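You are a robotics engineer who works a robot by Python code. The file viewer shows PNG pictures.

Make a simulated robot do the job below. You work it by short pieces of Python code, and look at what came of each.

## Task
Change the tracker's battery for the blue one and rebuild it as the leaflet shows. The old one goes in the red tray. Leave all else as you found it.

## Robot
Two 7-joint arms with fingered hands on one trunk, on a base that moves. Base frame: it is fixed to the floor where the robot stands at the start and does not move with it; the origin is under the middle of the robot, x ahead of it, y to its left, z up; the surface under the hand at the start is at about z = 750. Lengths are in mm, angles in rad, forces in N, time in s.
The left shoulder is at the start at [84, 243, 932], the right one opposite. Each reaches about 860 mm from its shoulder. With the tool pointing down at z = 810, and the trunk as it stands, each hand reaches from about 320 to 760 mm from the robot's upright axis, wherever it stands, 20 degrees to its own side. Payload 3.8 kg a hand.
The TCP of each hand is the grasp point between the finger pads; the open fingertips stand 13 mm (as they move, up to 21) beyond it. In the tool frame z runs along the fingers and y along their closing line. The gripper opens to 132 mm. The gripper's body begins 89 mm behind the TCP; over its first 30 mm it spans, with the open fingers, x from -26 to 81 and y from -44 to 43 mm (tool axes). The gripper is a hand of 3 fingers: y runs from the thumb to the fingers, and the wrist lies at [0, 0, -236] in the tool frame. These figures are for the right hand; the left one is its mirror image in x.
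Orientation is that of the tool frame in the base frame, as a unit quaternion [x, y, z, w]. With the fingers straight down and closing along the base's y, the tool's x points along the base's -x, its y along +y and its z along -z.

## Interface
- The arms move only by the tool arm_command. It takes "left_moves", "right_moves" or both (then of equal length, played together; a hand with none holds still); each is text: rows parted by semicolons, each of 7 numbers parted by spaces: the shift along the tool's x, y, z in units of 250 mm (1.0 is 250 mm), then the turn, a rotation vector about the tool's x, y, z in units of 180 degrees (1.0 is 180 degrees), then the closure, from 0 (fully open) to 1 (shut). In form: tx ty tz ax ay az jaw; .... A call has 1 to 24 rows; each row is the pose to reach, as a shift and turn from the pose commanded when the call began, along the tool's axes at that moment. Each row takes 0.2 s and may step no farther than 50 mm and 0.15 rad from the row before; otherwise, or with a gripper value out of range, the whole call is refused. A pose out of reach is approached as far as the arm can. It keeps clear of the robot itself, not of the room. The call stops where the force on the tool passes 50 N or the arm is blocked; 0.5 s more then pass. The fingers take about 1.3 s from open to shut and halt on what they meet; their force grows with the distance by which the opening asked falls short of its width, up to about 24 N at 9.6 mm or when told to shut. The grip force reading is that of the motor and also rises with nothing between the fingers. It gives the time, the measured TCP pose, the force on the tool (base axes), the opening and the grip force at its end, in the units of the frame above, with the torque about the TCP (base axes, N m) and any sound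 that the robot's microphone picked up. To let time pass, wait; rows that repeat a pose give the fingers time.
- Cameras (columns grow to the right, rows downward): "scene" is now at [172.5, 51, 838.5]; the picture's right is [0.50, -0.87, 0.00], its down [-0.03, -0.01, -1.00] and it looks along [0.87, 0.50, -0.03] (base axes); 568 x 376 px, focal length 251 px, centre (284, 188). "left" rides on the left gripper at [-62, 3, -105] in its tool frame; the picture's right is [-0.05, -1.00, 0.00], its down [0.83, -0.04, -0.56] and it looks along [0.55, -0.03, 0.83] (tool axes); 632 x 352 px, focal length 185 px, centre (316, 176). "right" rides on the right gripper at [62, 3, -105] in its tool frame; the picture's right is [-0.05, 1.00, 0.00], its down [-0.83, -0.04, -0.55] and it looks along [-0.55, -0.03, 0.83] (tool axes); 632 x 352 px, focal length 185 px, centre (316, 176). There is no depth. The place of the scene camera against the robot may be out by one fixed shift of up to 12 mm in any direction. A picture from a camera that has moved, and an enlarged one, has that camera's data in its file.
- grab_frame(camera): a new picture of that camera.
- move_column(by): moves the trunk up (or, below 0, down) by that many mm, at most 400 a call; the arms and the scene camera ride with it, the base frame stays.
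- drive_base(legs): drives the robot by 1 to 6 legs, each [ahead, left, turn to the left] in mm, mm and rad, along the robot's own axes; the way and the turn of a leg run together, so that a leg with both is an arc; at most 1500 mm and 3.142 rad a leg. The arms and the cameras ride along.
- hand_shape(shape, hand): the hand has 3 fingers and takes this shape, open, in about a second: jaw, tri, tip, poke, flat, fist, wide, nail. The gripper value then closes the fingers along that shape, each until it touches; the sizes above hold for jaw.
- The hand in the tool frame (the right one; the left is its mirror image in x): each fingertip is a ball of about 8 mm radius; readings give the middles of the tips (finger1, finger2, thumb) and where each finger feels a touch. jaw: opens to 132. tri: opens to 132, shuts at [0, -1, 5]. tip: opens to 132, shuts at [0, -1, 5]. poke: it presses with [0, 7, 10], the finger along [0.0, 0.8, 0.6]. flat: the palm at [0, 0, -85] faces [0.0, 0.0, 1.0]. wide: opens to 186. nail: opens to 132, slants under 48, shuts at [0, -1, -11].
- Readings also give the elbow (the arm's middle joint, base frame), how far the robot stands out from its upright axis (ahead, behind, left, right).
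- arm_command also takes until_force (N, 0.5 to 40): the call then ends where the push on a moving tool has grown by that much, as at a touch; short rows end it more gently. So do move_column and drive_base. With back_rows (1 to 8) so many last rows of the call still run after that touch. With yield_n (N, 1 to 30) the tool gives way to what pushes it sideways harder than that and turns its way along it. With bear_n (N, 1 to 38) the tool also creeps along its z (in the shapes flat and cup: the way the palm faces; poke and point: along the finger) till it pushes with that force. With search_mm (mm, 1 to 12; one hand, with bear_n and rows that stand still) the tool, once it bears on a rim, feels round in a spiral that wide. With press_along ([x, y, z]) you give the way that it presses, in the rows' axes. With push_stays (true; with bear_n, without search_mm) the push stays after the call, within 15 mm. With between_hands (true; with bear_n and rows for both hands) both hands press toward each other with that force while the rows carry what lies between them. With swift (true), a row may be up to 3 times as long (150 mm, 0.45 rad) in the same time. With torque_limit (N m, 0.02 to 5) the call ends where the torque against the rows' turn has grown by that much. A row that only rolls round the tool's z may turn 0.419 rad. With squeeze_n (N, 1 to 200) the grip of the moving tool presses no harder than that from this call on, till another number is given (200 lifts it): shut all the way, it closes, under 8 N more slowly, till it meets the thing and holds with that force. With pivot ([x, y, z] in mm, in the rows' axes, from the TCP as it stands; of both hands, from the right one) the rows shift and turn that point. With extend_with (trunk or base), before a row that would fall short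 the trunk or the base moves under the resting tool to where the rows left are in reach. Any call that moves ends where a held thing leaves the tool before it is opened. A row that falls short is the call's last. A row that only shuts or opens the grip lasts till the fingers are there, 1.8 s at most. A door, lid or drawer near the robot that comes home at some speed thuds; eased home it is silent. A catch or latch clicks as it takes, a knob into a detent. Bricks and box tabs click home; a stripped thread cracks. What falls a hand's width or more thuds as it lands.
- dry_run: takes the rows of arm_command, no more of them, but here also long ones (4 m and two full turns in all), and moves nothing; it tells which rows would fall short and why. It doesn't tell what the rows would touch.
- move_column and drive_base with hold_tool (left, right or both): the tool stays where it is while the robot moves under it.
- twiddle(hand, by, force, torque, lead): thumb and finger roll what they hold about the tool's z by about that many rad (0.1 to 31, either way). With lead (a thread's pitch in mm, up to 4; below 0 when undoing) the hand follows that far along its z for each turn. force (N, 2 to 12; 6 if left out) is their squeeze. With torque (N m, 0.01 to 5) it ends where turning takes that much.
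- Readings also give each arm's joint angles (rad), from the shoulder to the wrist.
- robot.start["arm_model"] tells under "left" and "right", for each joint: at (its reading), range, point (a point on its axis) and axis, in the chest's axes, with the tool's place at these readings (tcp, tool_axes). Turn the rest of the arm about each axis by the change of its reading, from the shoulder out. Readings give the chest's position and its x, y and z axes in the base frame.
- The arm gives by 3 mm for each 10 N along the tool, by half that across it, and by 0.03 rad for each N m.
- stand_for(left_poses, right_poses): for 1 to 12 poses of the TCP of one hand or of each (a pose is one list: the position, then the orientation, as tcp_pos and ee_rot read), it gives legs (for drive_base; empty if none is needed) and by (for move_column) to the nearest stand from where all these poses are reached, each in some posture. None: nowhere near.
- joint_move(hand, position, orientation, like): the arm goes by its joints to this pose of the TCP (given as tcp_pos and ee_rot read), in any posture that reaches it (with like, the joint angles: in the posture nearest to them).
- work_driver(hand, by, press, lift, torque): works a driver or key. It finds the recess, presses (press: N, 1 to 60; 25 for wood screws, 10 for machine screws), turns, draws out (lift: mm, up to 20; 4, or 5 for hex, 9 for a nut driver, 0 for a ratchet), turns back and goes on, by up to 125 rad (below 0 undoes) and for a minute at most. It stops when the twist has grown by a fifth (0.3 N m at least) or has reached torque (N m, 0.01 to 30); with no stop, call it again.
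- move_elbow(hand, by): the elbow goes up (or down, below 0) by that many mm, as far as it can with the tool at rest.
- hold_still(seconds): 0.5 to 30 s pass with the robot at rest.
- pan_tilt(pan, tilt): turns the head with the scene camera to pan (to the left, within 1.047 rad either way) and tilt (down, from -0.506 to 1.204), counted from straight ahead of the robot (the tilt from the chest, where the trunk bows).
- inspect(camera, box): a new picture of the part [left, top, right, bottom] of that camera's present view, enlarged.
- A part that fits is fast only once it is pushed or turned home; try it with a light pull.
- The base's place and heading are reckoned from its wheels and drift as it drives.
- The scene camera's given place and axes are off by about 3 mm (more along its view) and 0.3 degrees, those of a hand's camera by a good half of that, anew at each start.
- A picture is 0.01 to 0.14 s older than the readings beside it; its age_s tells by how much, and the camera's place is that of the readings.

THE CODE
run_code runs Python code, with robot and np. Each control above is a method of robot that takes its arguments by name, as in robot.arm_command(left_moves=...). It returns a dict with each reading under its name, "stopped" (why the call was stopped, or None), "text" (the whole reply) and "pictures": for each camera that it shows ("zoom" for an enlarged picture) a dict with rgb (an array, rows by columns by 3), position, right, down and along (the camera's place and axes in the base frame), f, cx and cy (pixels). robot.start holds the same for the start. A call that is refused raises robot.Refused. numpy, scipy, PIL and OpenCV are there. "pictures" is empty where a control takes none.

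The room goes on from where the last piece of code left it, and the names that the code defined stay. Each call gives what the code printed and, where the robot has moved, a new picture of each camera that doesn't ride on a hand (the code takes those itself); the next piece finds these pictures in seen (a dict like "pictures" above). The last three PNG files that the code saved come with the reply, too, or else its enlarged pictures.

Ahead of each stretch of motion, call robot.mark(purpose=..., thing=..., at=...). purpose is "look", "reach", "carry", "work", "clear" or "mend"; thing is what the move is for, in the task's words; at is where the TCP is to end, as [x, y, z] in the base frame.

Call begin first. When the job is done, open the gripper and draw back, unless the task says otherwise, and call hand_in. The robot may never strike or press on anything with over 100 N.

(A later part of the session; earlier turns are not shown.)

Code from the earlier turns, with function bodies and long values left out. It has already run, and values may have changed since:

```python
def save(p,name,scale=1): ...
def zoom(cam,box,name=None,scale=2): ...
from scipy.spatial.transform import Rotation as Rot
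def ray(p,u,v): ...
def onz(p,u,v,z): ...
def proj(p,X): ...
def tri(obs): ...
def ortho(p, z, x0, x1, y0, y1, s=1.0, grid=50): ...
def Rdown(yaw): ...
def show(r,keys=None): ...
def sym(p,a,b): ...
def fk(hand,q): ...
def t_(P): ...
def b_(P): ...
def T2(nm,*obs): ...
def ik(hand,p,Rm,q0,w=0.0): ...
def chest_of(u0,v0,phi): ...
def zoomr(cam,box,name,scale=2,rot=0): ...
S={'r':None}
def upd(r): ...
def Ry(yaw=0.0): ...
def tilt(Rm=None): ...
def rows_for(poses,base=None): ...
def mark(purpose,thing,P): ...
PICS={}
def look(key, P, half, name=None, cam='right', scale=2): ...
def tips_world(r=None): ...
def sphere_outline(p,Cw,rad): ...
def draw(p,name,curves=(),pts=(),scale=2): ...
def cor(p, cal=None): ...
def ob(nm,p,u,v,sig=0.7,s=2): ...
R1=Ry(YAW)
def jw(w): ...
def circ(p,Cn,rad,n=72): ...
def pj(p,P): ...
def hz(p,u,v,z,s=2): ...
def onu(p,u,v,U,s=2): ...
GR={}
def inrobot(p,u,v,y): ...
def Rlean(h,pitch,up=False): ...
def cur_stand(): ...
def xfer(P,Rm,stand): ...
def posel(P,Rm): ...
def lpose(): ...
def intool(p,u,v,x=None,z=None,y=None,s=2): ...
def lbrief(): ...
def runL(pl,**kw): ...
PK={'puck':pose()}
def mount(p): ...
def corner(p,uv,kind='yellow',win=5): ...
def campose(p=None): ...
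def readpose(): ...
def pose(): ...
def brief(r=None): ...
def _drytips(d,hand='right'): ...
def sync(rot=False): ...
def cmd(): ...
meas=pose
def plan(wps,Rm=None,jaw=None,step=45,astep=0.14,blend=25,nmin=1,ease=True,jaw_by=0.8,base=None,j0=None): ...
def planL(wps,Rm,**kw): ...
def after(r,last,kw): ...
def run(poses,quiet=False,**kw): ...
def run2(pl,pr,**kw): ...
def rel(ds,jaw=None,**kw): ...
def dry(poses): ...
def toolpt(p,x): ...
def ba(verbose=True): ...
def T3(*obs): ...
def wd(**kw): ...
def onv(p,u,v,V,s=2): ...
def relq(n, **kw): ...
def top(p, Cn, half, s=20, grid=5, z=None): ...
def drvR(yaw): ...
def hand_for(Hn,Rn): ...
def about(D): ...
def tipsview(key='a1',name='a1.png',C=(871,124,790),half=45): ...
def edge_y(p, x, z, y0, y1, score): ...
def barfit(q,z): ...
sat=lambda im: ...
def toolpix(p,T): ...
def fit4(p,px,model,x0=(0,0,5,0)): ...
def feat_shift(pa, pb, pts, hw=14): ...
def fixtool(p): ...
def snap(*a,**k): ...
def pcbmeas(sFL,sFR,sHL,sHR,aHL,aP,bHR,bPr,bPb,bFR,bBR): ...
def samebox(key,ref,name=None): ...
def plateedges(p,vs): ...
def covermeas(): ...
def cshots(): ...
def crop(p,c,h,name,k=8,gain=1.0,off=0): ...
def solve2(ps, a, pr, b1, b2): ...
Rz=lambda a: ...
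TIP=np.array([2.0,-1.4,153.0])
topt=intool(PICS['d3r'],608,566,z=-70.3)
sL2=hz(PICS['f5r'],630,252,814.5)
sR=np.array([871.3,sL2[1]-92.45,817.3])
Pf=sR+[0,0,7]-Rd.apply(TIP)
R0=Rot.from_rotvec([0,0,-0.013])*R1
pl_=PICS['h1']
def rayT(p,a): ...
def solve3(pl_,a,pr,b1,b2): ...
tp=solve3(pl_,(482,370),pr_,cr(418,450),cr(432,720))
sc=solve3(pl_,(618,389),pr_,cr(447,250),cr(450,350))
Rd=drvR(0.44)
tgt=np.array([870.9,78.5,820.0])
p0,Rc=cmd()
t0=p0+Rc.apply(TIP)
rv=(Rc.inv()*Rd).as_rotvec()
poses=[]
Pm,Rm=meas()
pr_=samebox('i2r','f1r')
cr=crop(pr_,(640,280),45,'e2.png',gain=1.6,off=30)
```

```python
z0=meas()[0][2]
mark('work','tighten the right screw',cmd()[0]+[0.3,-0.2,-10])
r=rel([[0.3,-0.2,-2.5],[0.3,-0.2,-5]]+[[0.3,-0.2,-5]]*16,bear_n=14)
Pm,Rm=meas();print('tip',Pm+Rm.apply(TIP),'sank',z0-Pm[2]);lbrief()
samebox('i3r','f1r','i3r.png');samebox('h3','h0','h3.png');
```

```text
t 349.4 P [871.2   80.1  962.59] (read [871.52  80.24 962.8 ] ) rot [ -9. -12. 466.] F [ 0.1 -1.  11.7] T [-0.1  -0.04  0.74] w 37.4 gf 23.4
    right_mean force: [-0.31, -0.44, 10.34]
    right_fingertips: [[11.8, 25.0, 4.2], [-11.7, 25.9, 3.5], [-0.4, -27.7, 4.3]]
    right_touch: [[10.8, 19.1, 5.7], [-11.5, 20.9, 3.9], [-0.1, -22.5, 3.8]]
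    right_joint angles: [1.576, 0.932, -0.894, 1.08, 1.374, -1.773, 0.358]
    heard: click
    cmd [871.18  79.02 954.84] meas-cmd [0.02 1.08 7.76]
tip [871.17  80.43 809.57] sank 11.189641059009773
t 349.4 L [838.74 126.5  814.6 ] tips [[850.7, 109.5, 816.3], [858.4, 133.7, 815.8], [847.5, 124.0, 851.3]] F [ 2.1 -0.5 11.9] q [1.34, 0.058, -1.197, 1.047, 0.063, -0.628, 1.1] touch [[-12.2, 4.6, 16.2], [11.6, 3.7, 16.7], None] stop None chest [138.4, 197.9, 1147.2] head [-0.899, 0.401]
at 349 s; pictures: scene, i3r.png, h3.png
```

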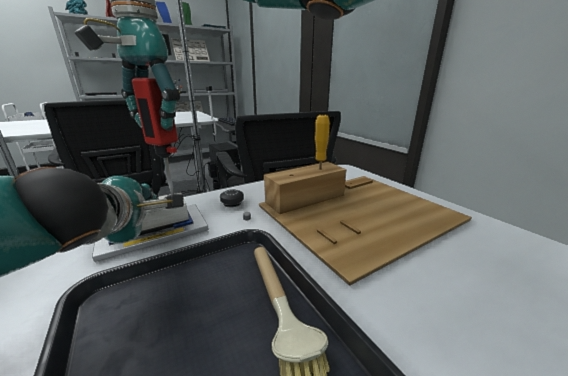

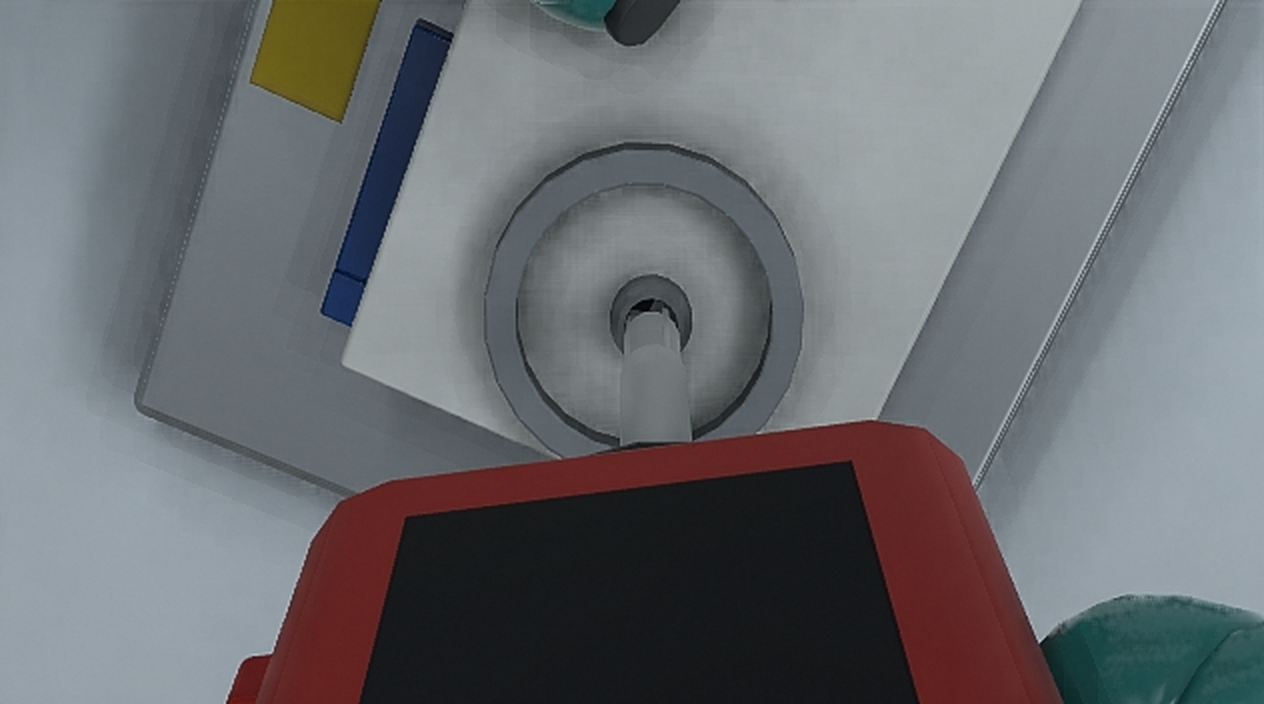

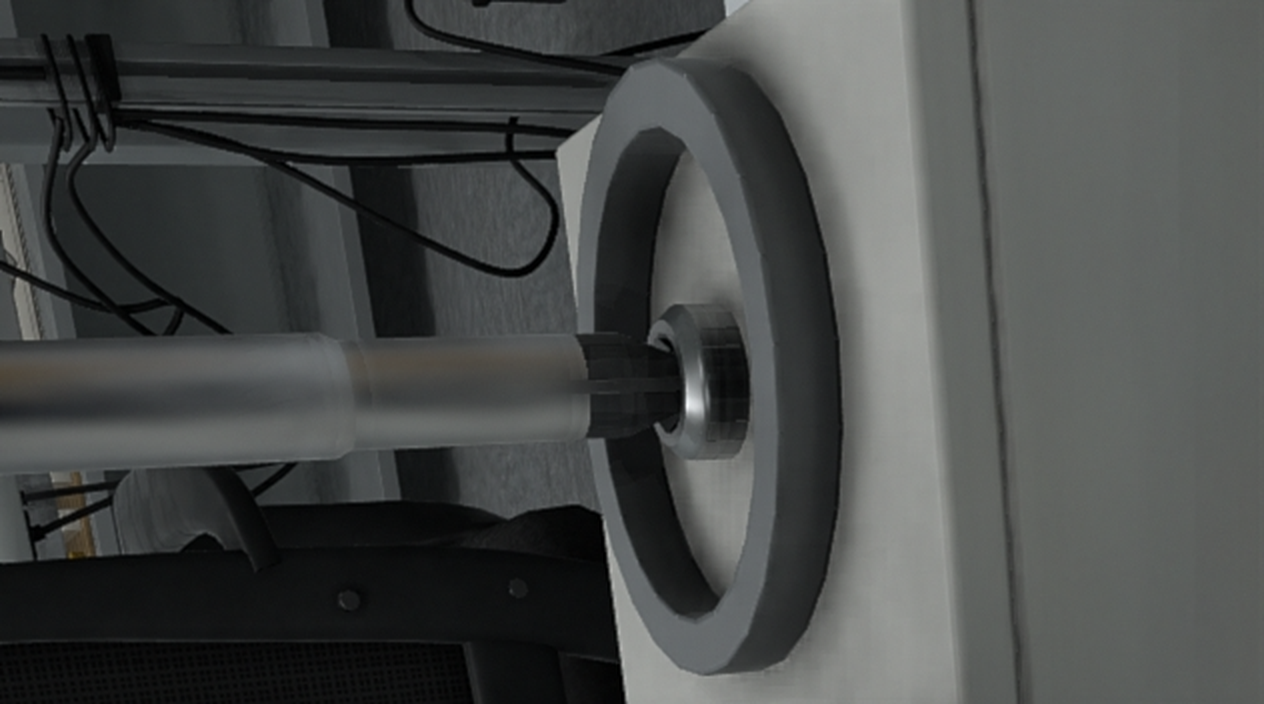

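```python
p0,Rc=cmd()
mark('clear','driver off the right screw',p0+[0,0,27])
run([(p0+[0,0,d],Rz(a)*Rc,S['jaw']) for d,a in [(3,0.035),(6,0.08),(7.5,0.112)]])
T=t_(S['r']['right_ft_torque'])
if abs(T[2])<0.12:
    p0,Rc=cmd()
    run([(p0+[0,0,d],Rz(0.008)*Rc,S['jaw']) for d in [2,5,9,13]],until_force=6)
lbrief()
Pm,Rm=meas();print('tip',Pm+Rm.apply(TIP))
pr_=samebox('i4r','f1r','i4r.png');samebox('h4','h0','h4.png');snap('d4r',[200,150,450,300],'d4r.png',cam='right');
```

```text
t 350.5 P [871.22  79.31 963.98] (read [871.6   79.04 964.7 ] ) rot [-14. -12. 556.] F [-0.3  1.  -0.4] T [-0.   -0.01  0.12] w 36.9 gf 23.6
    right_fingertips: [[11.8, 25.0, 4.2], [-11.2, 26.1, 4.9], [-0.4, -27.7, 4.3]]
    right_touch: [[11.9, 20.2, 5.2], [-12.1, 19.7, 5.3], [-0.1, -22.4, 3.9]]
    right_joint angles: [1.581, 0.934, -0.897, 1.082, 1.372, -1.778, 0.269]
    cmd [871.18  79.02 962.34] meas-cmd [0.04 0.28 1.65]
t 350.5 L [839.03 125.86 814.4 ] tips [[851.0, 108.8, 816.1], [858.7, 133.0, 815.7], [848.2, 122.8, 850.3]] F [ 1.8 -0.4 12. ] q [1.342, 0.059, -1.197, 1.051, 0.063, -0.63, 1.098] touch [[-12.3, 4.4, 16.9], [11.8, 3.9, 16.3], None] stop None chest [140.1, 197.8, 1146.3] head [-0.899, 0.401]
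tip [871.3   78.65 810.97]
at 350 s; pictures: scene, i4r.png, h4.png, d4r.png
```

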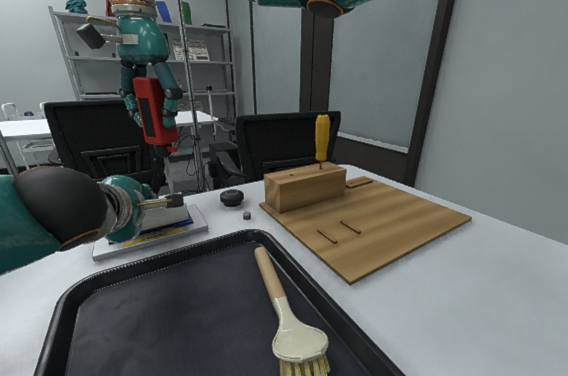

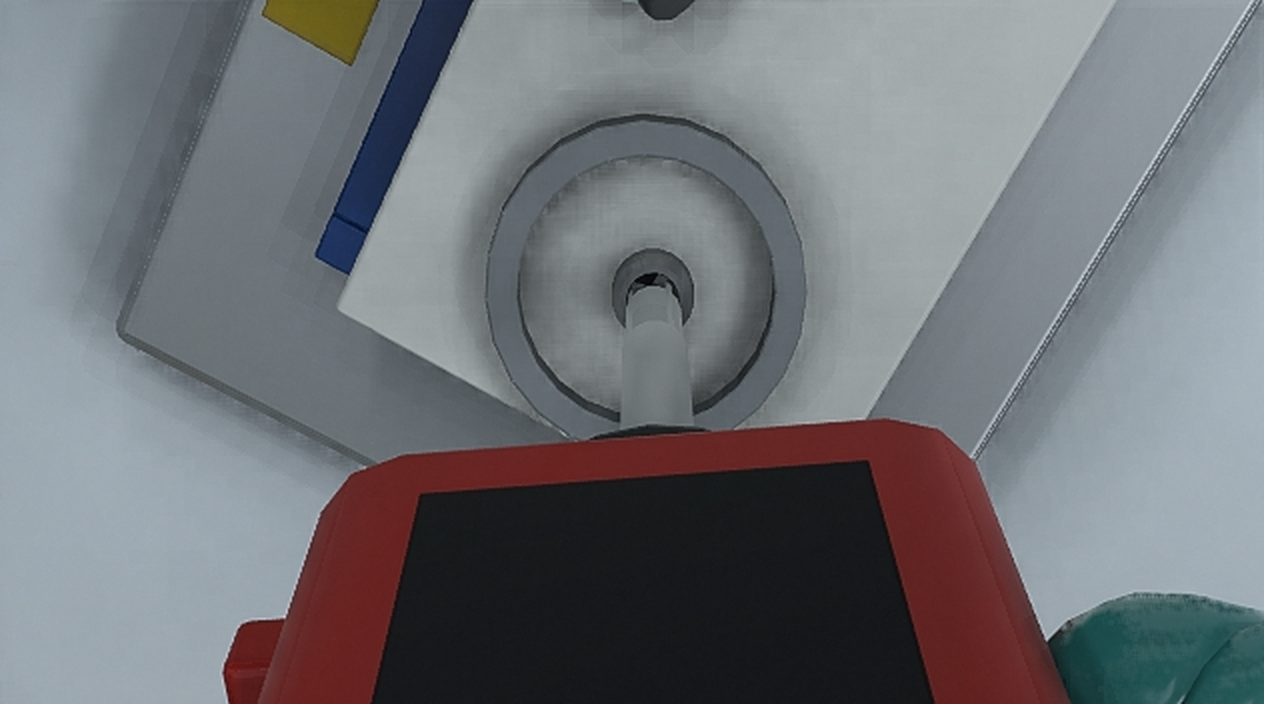

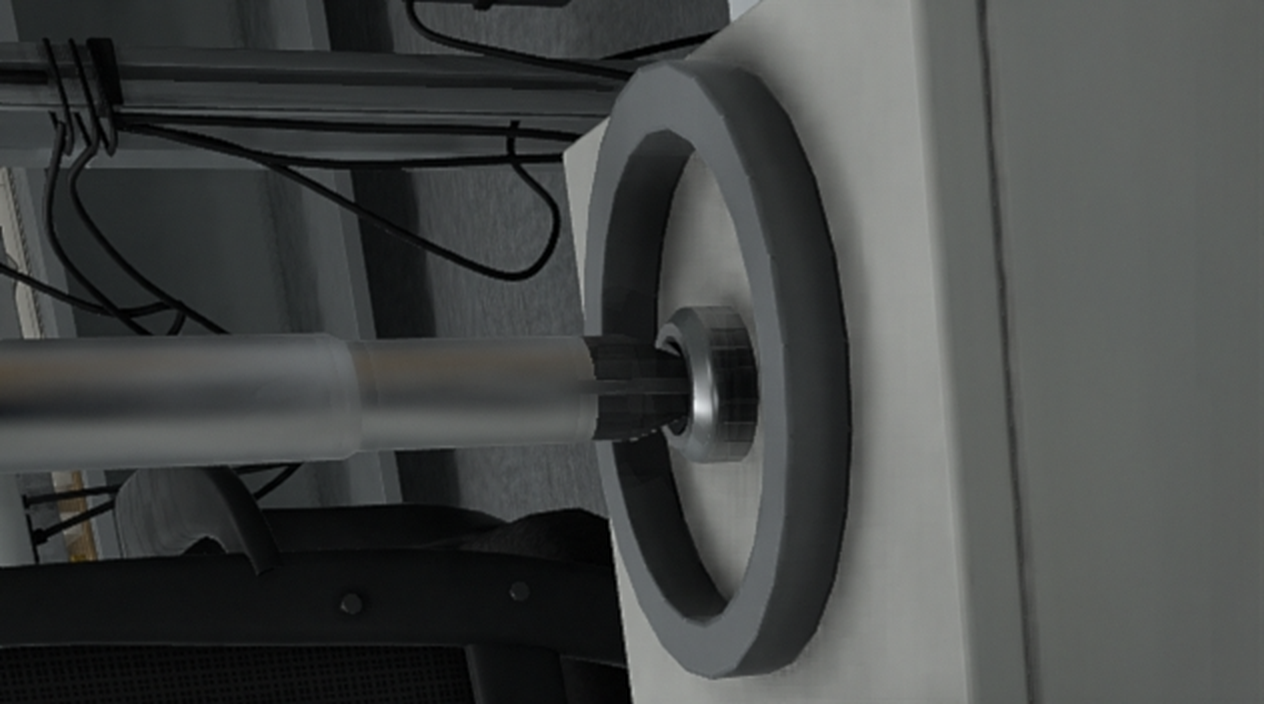

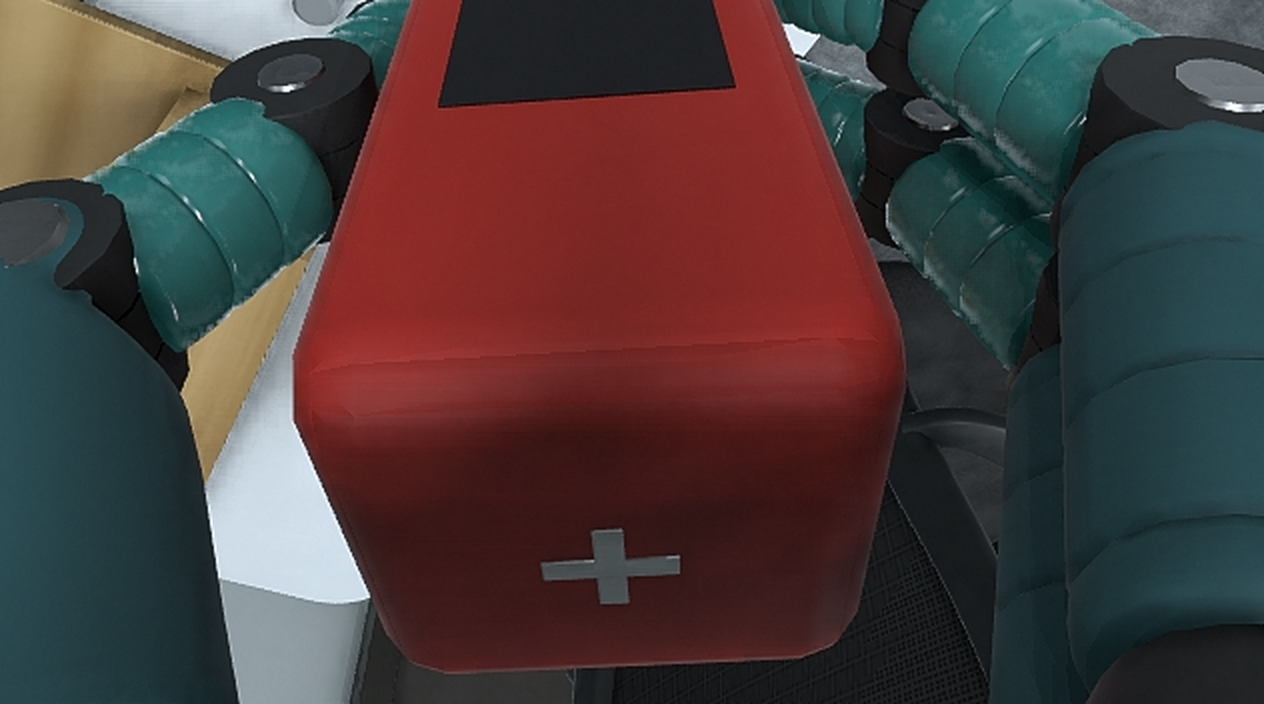

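```python
p0,Rc=cmd()
r=run([(p0+[0,0,d],Rz(0.018)*Rc,S['jaw']) for d in [2,5,9,13]],until_force=6)
Fz=t_(r['right_wrist_force'])[2]
if r['stopped'] is None and Fz>-5:
    hole=np.array([826.9,-171.4,831.0]);Rd=drvR(0.018);Pf=hole+[0,0,6]-Rd.apply(TIP)
    mark('carry','driver back to its rack',Pf-[0,0,72])
    p0,Rc=cmd()
    run(plan([p0+[0,-8,28],Pf+[6,45,16],Pf+[0,0,10],Pf],Rd,nmin=11,blend=30))
    Pm,Rm=meas();print('tip',Pm+Rm.apply(TIP))
    pr_=look('j1r',hole,15,'j1r.png');ps=look('j1s',hole+[0,0,5],15,'j1s.png',cam='scene')
    samebox('h5','h0','h5.png');lbrief()
```

```text
t 351.8 P [872.25  78.68 976.6 ] (read [873.07  78.7  976.8 ] ) rot [-12.  -9. 570.] F [ 0.1 -0.7 -2.3] T [ 0.03 -0.02 -0.02] w 36.7 gf 23.6
    right_fingertips: [[11.8, 25.0, 4.2], [-12.5, 25.3, 4.9], [-0.4, -27.7, 4.3]]
    right_touch: [[11.0, 19.9, 4.7], [-13.0, 20.4, 5.0], [-0.7, -22.6, 4.5]]
    right_joint angles: [1.6, 0.939, -0.888, 1.075, 1.379, -1.801, 0.25]
    cmd [871.18  79.02 975.34] meas-cmd [ 1.07 -0.35  1.27]
t 354.5 P [ 827.74 -173.58  991.28] (read [ 828.1  -173.48  991.7 ] ) rot [-15.  -5.  21.] F [-0.2 -0.3 -3.2] T [-0.06 -0.04  0.  ] w 36.1 gf 24.0
    right_fingertips: [[11.8, 25.0, 4.2], [-12.5, 25.3, 4.9], [-0.4, -27.7, 4.3]]
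    right_touch: [[11.5, 19.2, 5.1], [-12.6, 20.2, 5.2], [0.1, -21.2, 3.8]]
    right_joint angles: [1.218, 1.555, -0.714, 1.386, 1.613, -1.733, 0.515]
    cmd [ 827.52 -171.25  990.02] meas-cmd [ 0.22 -2.33  1.26]
tip [ 827.04 -173.86  838.26]
t 354.5 L [837.64 124.99 814.5 ] tips [[849.6, 108.0, 816.2], [857.3, 132.2, 815.8], [847.3, 121.9, 848.7]] F [ 0.3  0.5 12.2] q [1.346, 0.065, -1.196, 1.063, 0.065, -0.639, 1.096] touch [[-11.6, 4.0, 16.7], [11.4, 3.8, 17.4], None] stop None chest [141.1, 197.8, 1145.5] head [-0.899, 0.401]
at 354 s; pictures: scene, j1r.png, j1s.png, h5.png
```

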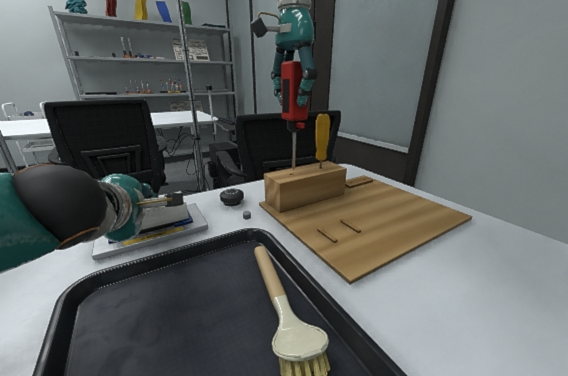

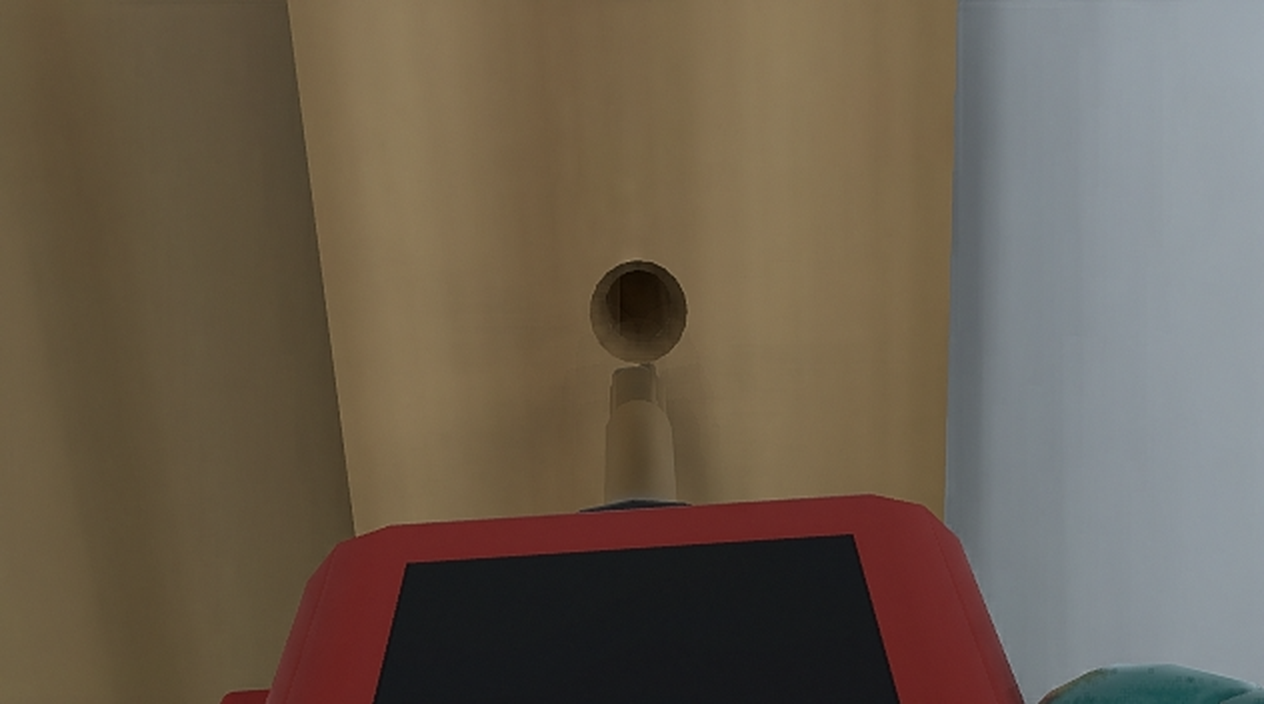

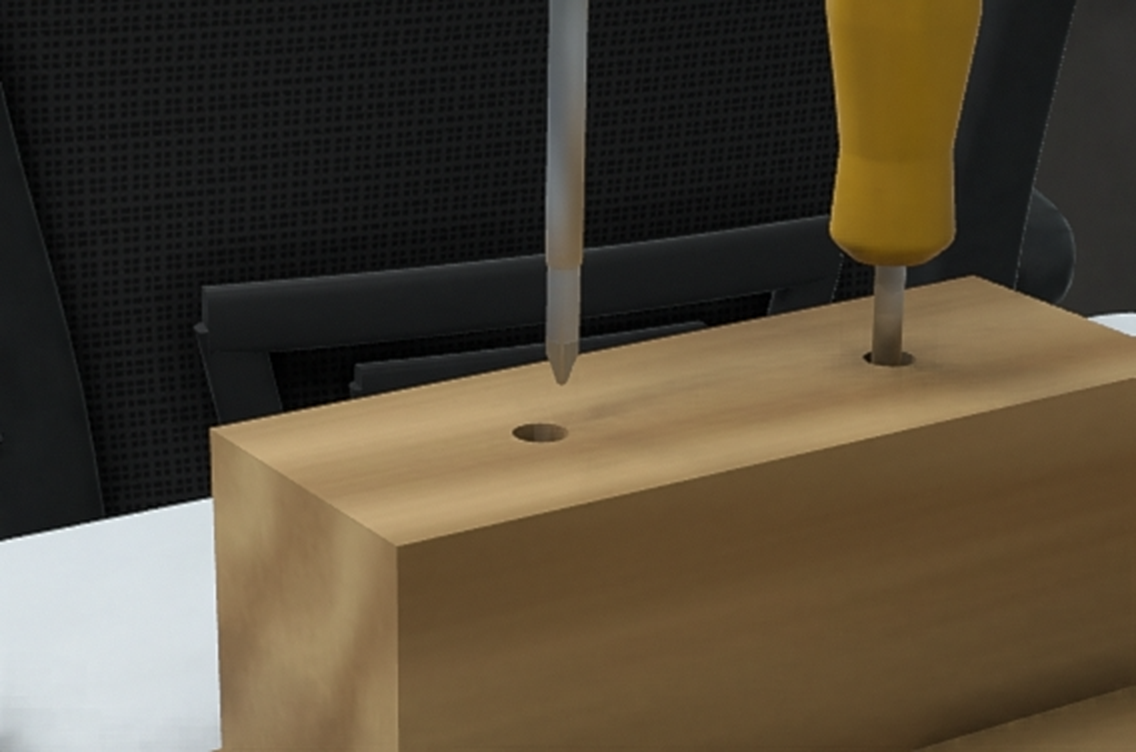

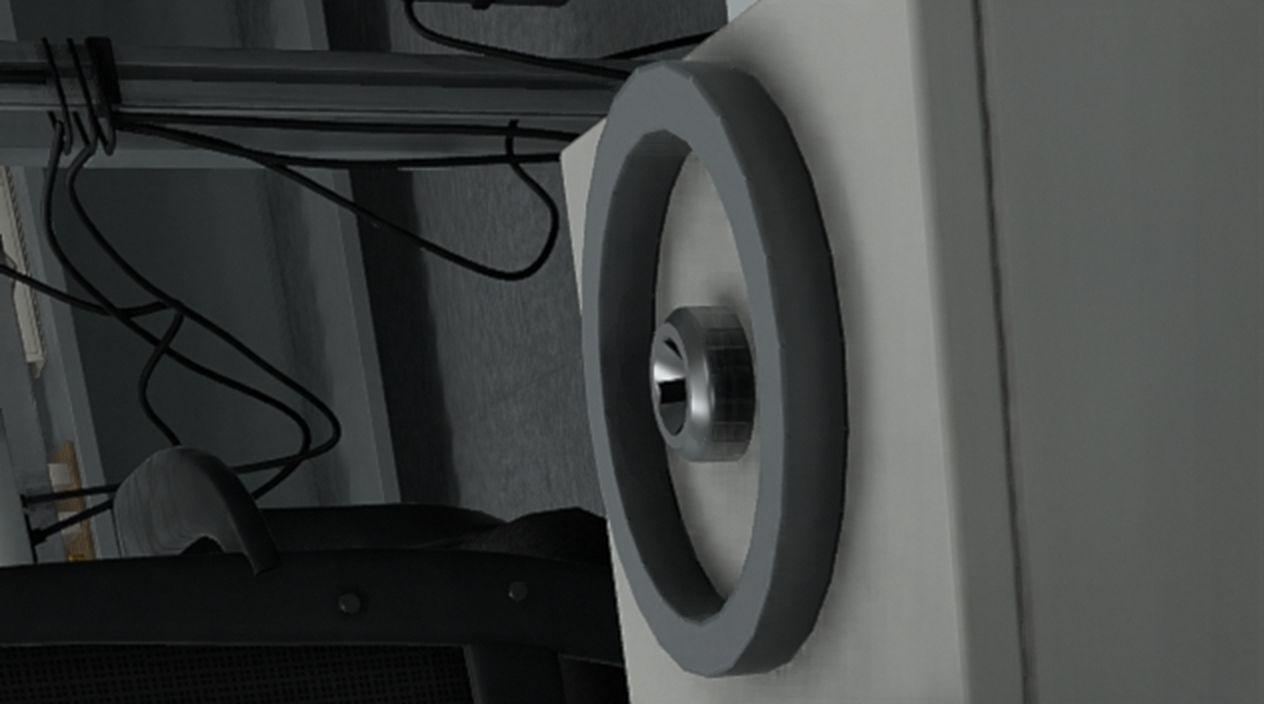

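```python
tp=solve2(PICS['j1s'],(561,384),PICS['j1r'],(635,385),(640,490));hp=solve2(PICS['j1s'],(540,433),PICS['j1r'],(637,280),(639,340))
Pm,Rm=meas();print(tp,hp,hp-tp,hz(PICS['j1r'],638,311,831),'tip in tool',Rm.inv().apply(tp-Pm))
print(onv(PICS['j1s'],567,20,tp[1]),onu(PICS['j1s'],567,20,tp[0]))
```

```text
[ 826.19 -175.71  840.19] [ 826.76 -171.53  830.85] [ 0.56  4.18 -9.34] [ 826.74 -170.02  831.  ] tip in tool [  0.14  -2.28 151.1 ]
[ 826.49 -175.71  909.75] [ 826.19 -175.53  909.83]
at 354 s; pictures: none, as the robot has not moved
```

```python
rel([[0.5,2.0,-2],[0.7,2.5,-6],[0.7,2.5,-9]])
samebox('j2r','j1r','j2r.png');samebox('j2s','j1s','j2s.png');
```

```text
t 355.5 P [ 828.02 -167.96  980.91] (read [ 828.47 -168.27  981.1 ] ) rot [-16.  -6.  22.] F [-0.8 -0.7 -3.3] T [-0.   -0.03  0.04] w 36.1 gf 23.8
    right_fingertips: [[11.8, 25.0, 4.2], [-12.5, 25.3, 4.9], [-0.4, -27.7, 4.3]]
    right_touch: [[10.5, 19.8, 5.0], [-12.0, 20.0, 5.4], [-0.2, -21.7, 3.2]]
    right_joint angles: [1.204, 1.543, -0.717, 1.396, 1.604, -1.716, 0.527]
    cmd [ 828.22 -168.75  981.02] meas-cmd [-0.19  0.79 -0.11]
at 356 s; pictures: scene, j2r.png, j2s.png
```

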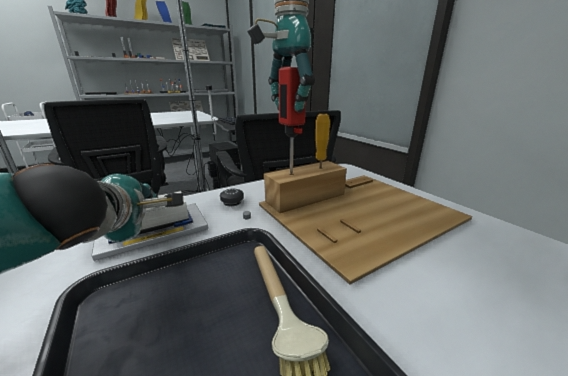

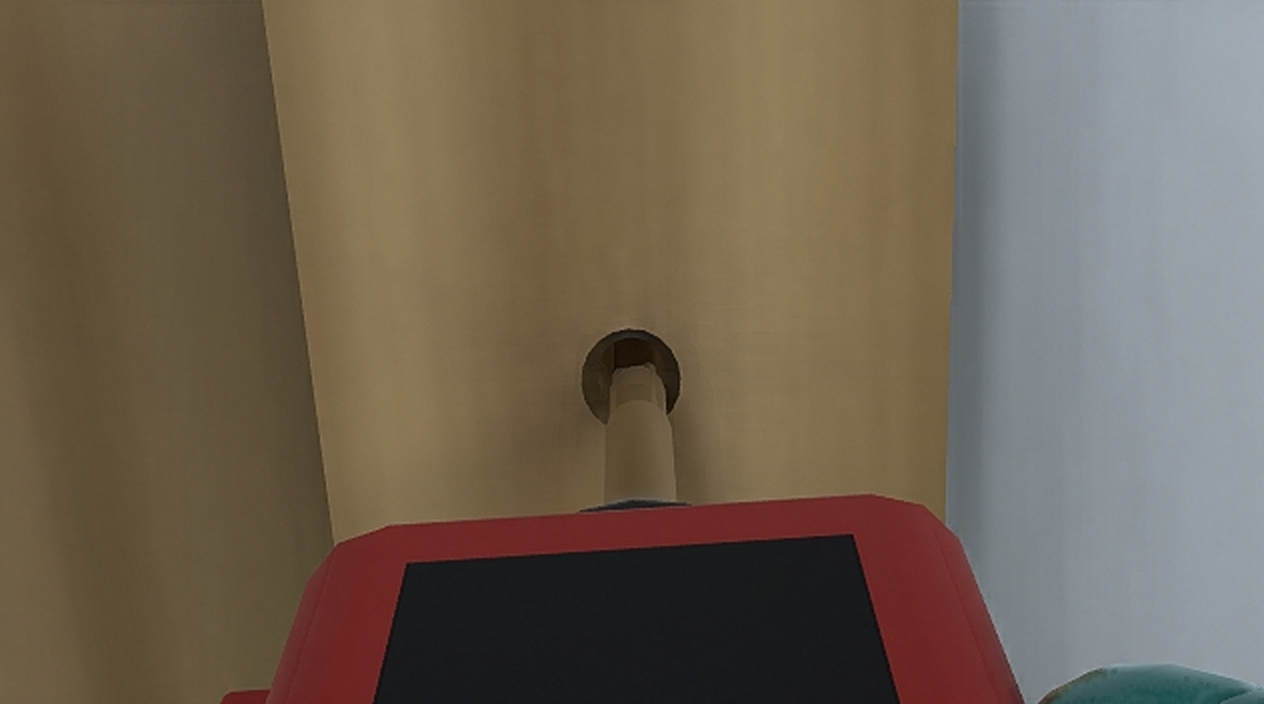

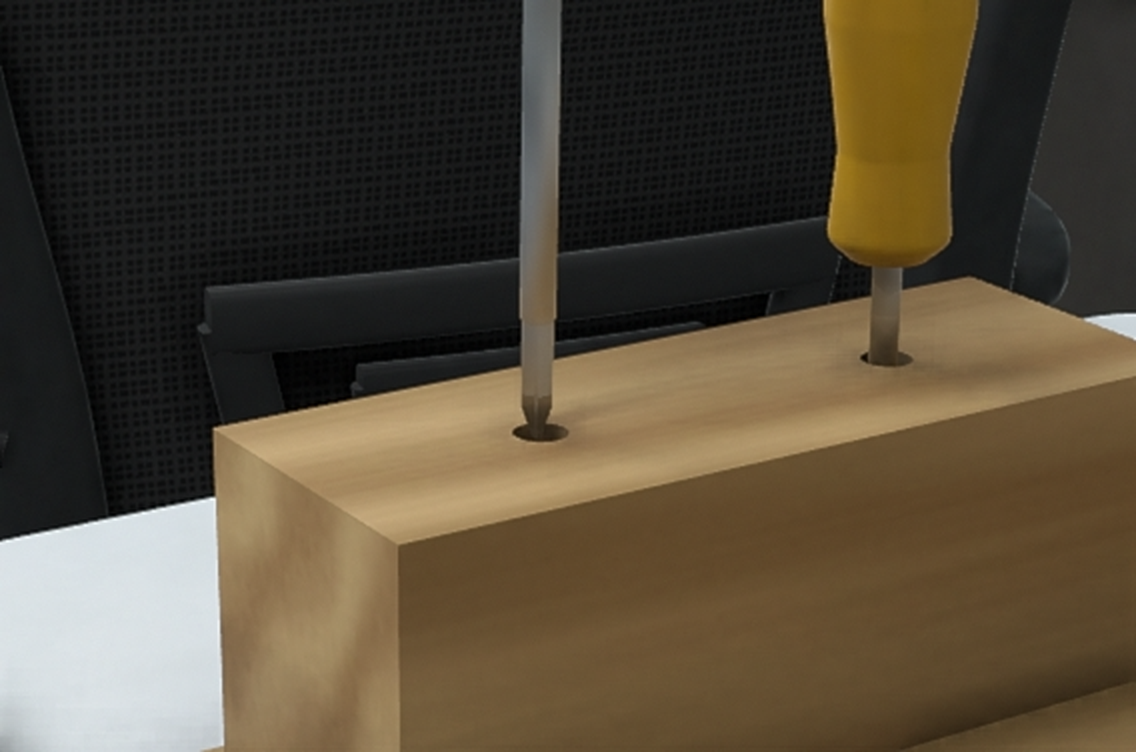

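```python
r=rel([[-0.3,-0.7,-d] for d in [5,10,15,20,25,30,35,40,45,50,55,59,62,64,66]],until_force=4.5)
samebox('j3s','j1s','j3s.png');
```

```text
t 356.8 P [ 827.92 -169.95  971.74] (read [ 827.7  -170.01  972.2 ] ) rot [-15.  -4.  23.] F [ 0.2 -0.2 -4.1] T [0.01 0.03 0.  ] w 36.4 gf 23.9
    right_fingertips: [[11.8, 25.0, 4.2], [-12.5, 25.3, 4.9], [-0.4, -27.7, 4.3]]
    right_touch: [[10.6, 20.0, 4.7], [-11.9, 20.1, 5.4], [0.2, -21.6, 4.0]]
    right_joint angles: [1.183, 1.541, -0.717, 1.4, 1.602, -1.695, 0.527]
    stopped in row 4 (right hand): the force on the tool changed by as much as was asked; the commanded pose now lies on the row's line, as far along as the tool got
    cmd [ 827.68 -169.21  971.9 ] meas-cmd [ 0.24 -0.74 -0.16]
at 357 s; pictures: scene, j3s.png
```

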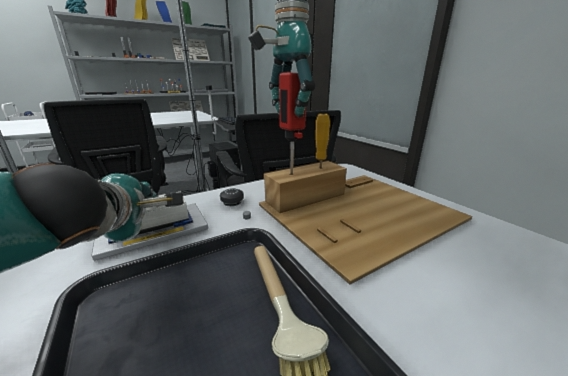

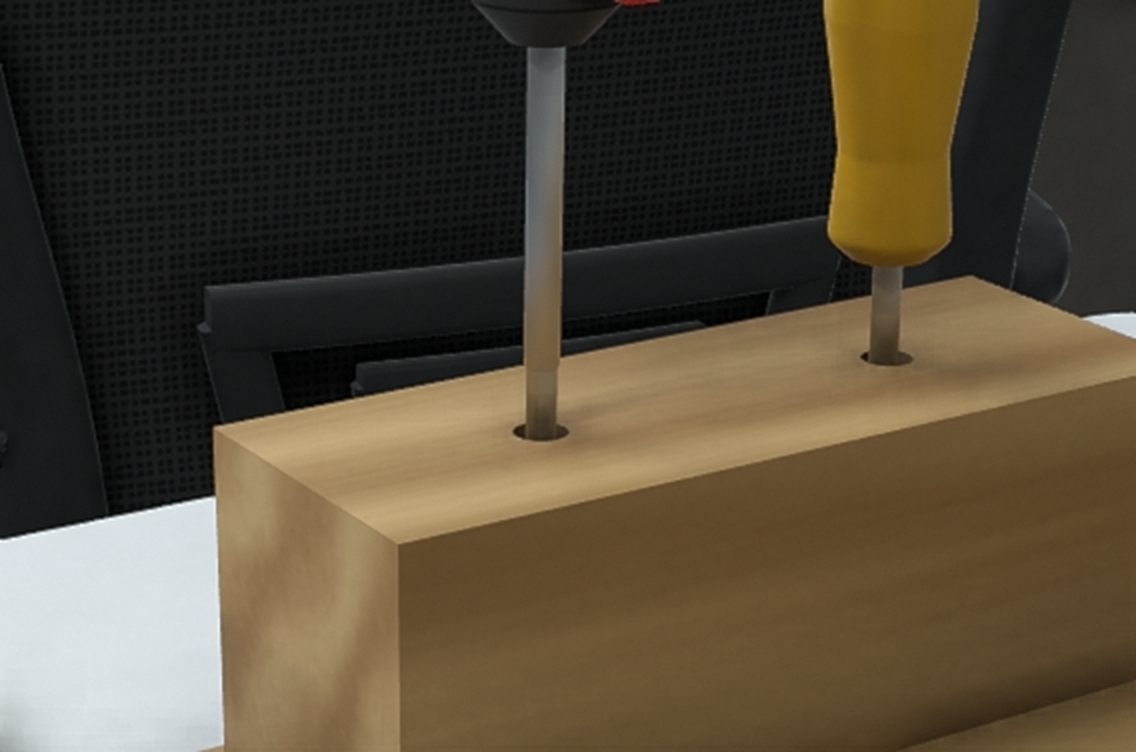

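```python
pr_=samebox('j3r','j1r');cr=crop(pr_,(635,390),45,'e2.png',gain=2.5,off=0)
cr1=crop(PICS['j1r'],(638,320),45,'e1.png',gain=3,off=0)
print(S['r']['text'])
```

```text
t: 356.8
left_tcp_pos: [741.0, 414.3, 814.8]
left_ee_rot: [0.586, 0.622, 0.378, 0.356]
left_wrist_force: [3.1, 1.4, 12.8]
left_still pressing with: 12
left_ft_torque: [0.03, -0.24, 0.01]
left_grip_width: 126.0
left_finger_force: 0.1
left_shape: flat
left_fingertips: [[-11.7, 8.4, 12.8], [12.3, 7.8, 13.3], [0.4, 36.8, -9.1]]
left_touch: [[-11.5, 3.2, 15.1], [11.7, 3.4, 15.7], -]
left_joint angles: [1.347, 0.063, -1.194, 1.061, 0.065, -0.637, 1.096]
left_elbow: [262.6, 523.5, 981.6]
right_tcp_pos: [834.4, 133.3, 972.2]
right_ee_rot: [0.559, 0.829, -0.003, 0.008]
right_wrist_force: [0.2, -0.1, -4.1]
right_ft_torque: [0.0, 0.03, 0.0]
right_grip_width: 36.4
right_finger_force: 23.9
right_shape: jaw
right_fingertips: [[11.8, 25.0, 4.2], [-12.5, 25.3, 4.9], [-0.4, -27.7, 4.3]]
right_touch: [[10.6, 20.0, 4.7], [-11.9, 20.1, 5.4], [0.2, -21.6, 4.0]]
right_joint angles: [1.183, 1.541, -0.717, 1.4, 1.602, -1.695, 0.527]
right_elbow: [628.0, -77.4, 1171.9]
right joints allow a turn about the tool's z of: [2.443, -3.491]
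trunk travel left (down, up): [-441.0, 41.0]
robot x, y, heading: [130.8, 191.5, 0.731]
stands out: [636.0, 280.0, 314.0, 593.0]
chest position: [141.3, 197.9, 1145.4]
chest axes: [[0.7098, 0.6405, -0.2929], [-0.67, 0.7424, -0.0001], [0.2174, 0.1964, 0.9561]]
head pan, tilt: [-0.899, 0.401]
stopped in row 4 (right hand): the force on the tool changed by as much as was asked; the commanded pose now lies on the row's line, as far along as the tool got
at 357 s; pictures: e2.png, e1.png
```

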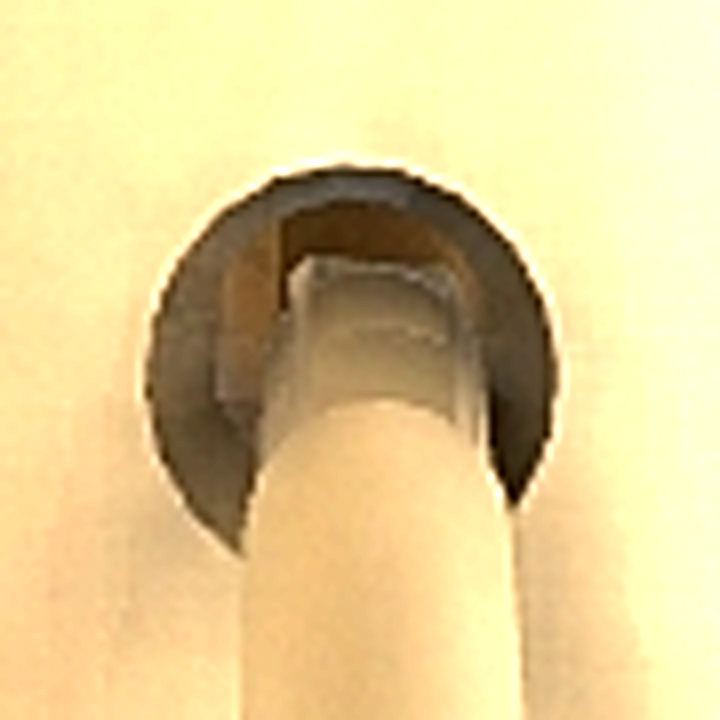

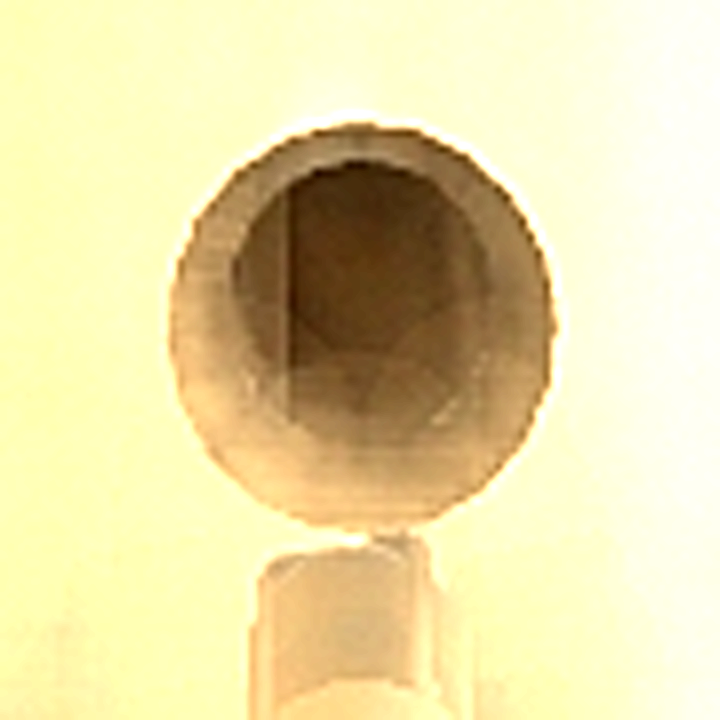

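```python
r=rel([[-0.8,0.2,-d] for d in [1,5,10,15,20,25,30,35,40,45,50,53,55,57]],until_force=5)
samebox('j3s','j1s','j3s.png');
```

```text
t 360.2 P [ 827.61 -169.08  918.41] (read [ 827.59 -168.9   918.4 ] ) rot [-17.  -5.  22.] F [-0.8  0.2 -2.9] T [-0.04 -0.02 -0.01] w 36.5 gf 24.1
    right_fingertips: [[11.8, 25.0, 4.2], [-12.1, 25.3, 4.8], [-0.4, -27.7, 4.3]]
    right_touch: [[11.1, 19.7, 6.1], [-11.5, 20.3, 4.5], [-0.5, -22.1, 4.3]]
    right_joint angles: [1.079, 1.517, -0.73, 1.426, 1.58, -1.578, 0.539]
    stopped in row 14 (right hand): the force on the tool changed by as much as was asked; the commanded pose now lies on the row's line, as far along as the tool got
    cmd [ 827.21 -169.09  918.73] meas-cmd [ 0.4   0.01 -0.33]
at 360 s; pictures: scene, j3s.png
```

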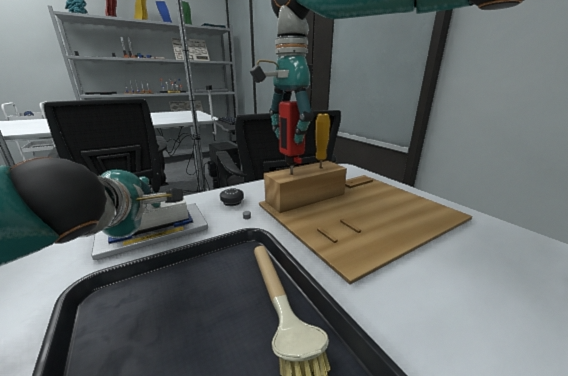

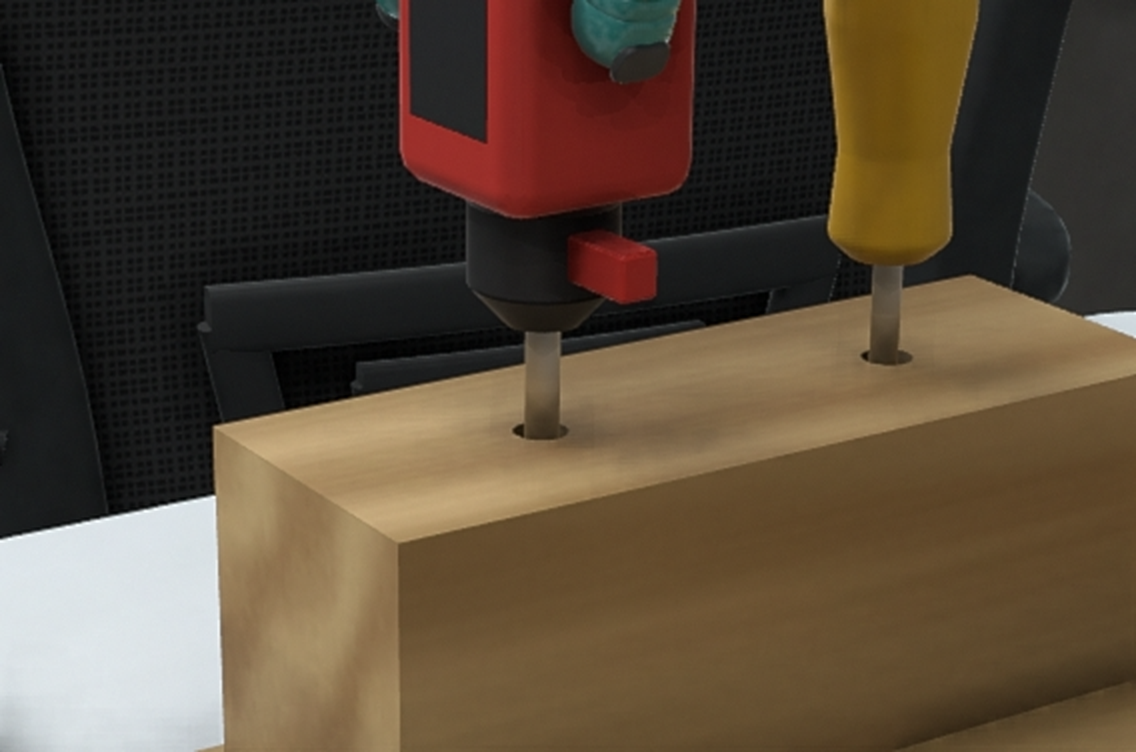

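```python
print({k:v for k,v in GR.items() if k in('cap','puck')},{k:v for k,v in PK.items() if k in('cap','puck')})
p0,Rc=cmd()
mark('clear','driver in its rack',p0+[0,55,0])
run([(p0+[0,0,-0.8],Rc,S['jaw']),(p0+[0,0,-0.8],Rc,jw(78))],quiet=True)
brief()
capH=np.array([821.8,-55.8,786.0])
mark('reach','grey cap',[821.8,-55.8,763.7])
ps_=plan([p0+[0,62,0],capH+[0,0,75],capH],R1,nmin=11,blend=35)
out=[]
for p,Rm,j in ps_:
    f=np.clip((p0[2]-20-p[2])/80,0,1) if p[1]>-110 else 0
    out.append((p,Rm,jw(78)+(jw(36)-jw(78))*f))
run(out)
look('k1r',(824.3,-55.8,760),25,'k1r.png');look('k1sc',(824.3,-55.8,770),25,'k1sc.png',cam='scene');lbrief()
```

```text
{'puck': (array([870.82,  78.69, 833.6 ]), Rotation.from_matrix(array([[-0.01,  1.  ,  0.01],
                            [ 1.  ,  0.01, -0.  ],
                            [-0.  ,  0.01, -1.  ]]))), 'cap': (array([866.11, 170.68, 824.  ]), Rotation.from_matrix(array([[ 0.33,  0.94, -0.  ],
                            [ 0.94, -0.33,  0.  ],
                            [ 0.  , -0.  , -1.  ]])))} {'puck': (array([911.13, -52.08, 773.9 ]), Rotation.from_matrix(array([[-0.01,  1.  ,  0.  ],
                            [ 1.  ,  0.01, -0.  ],
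                            [-0.  ,  0.  , -1.  ]]))), 'cap': (array([821.77, -55.83, 763.71]), Rotation.from_matrix(array([[-0.01,  1.  , -0.  ],
                            [ 1.  ,  0.01, -0.  ],
                            [-0.  , -0.  , -1.  ]])))}
t 362.1 P [ 827.92 -169.58  917.91] (read [ 827.91 -169.45  917.9 ] ) rot [-17.  -5.  22.] F [-0.5 -0.5 -0.4] T [-0.01  0.   -0.01] w 77.0 gf 0.0
    right_fingertips: [[11.8, 46.6, 4.7], [-12.2, 47.8, 4.8], [0.0, -47.9, 4.5]]
    right_joint angles: [1.079, 1.513, -0.73, 1.421, 1.578, -1.578, 0.536]
t 364.8 P [821.33 -54.61 787.03] (read [821.83 -54.49 787.  ] ) rot [ 2. -1. 16.] F [-0.5 -0.2  0.5] T [-0.03 -0.02  0.02] w 36.3 gf 0.1
    right_fingertips: [[12.2, 25.7, 5.0], [-11.4, 26.4, 5.1], [0.3, -26.3, 4.0]]
    right_joint angles: [1.065, 1.199, -0.85, 1.412, 1.375, -1.426, 0.764]
    cmd [821.8 -55.8 786. ] meas-cmd [-0.47  1.19  1.03]
t 364.8 L [837.26 125.67 814.2 ] tips [[852.3, 108.3, 818.6], [856.9, 132.5, 816.1], [843.1, 123.8, 860.3]] F [-2.6  0.1 11.3] q [1.344, 0.066, -1.192, 1.07, 0.065, -0.648, 1.089] touch [None, [11.6, 5.2, 16.9], None] stop None chest [140.7, 197.9, 1145.2] head [-0.899, 0.401]
at 365 s; pictures: scene, k1r.png, k1sc.png
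```

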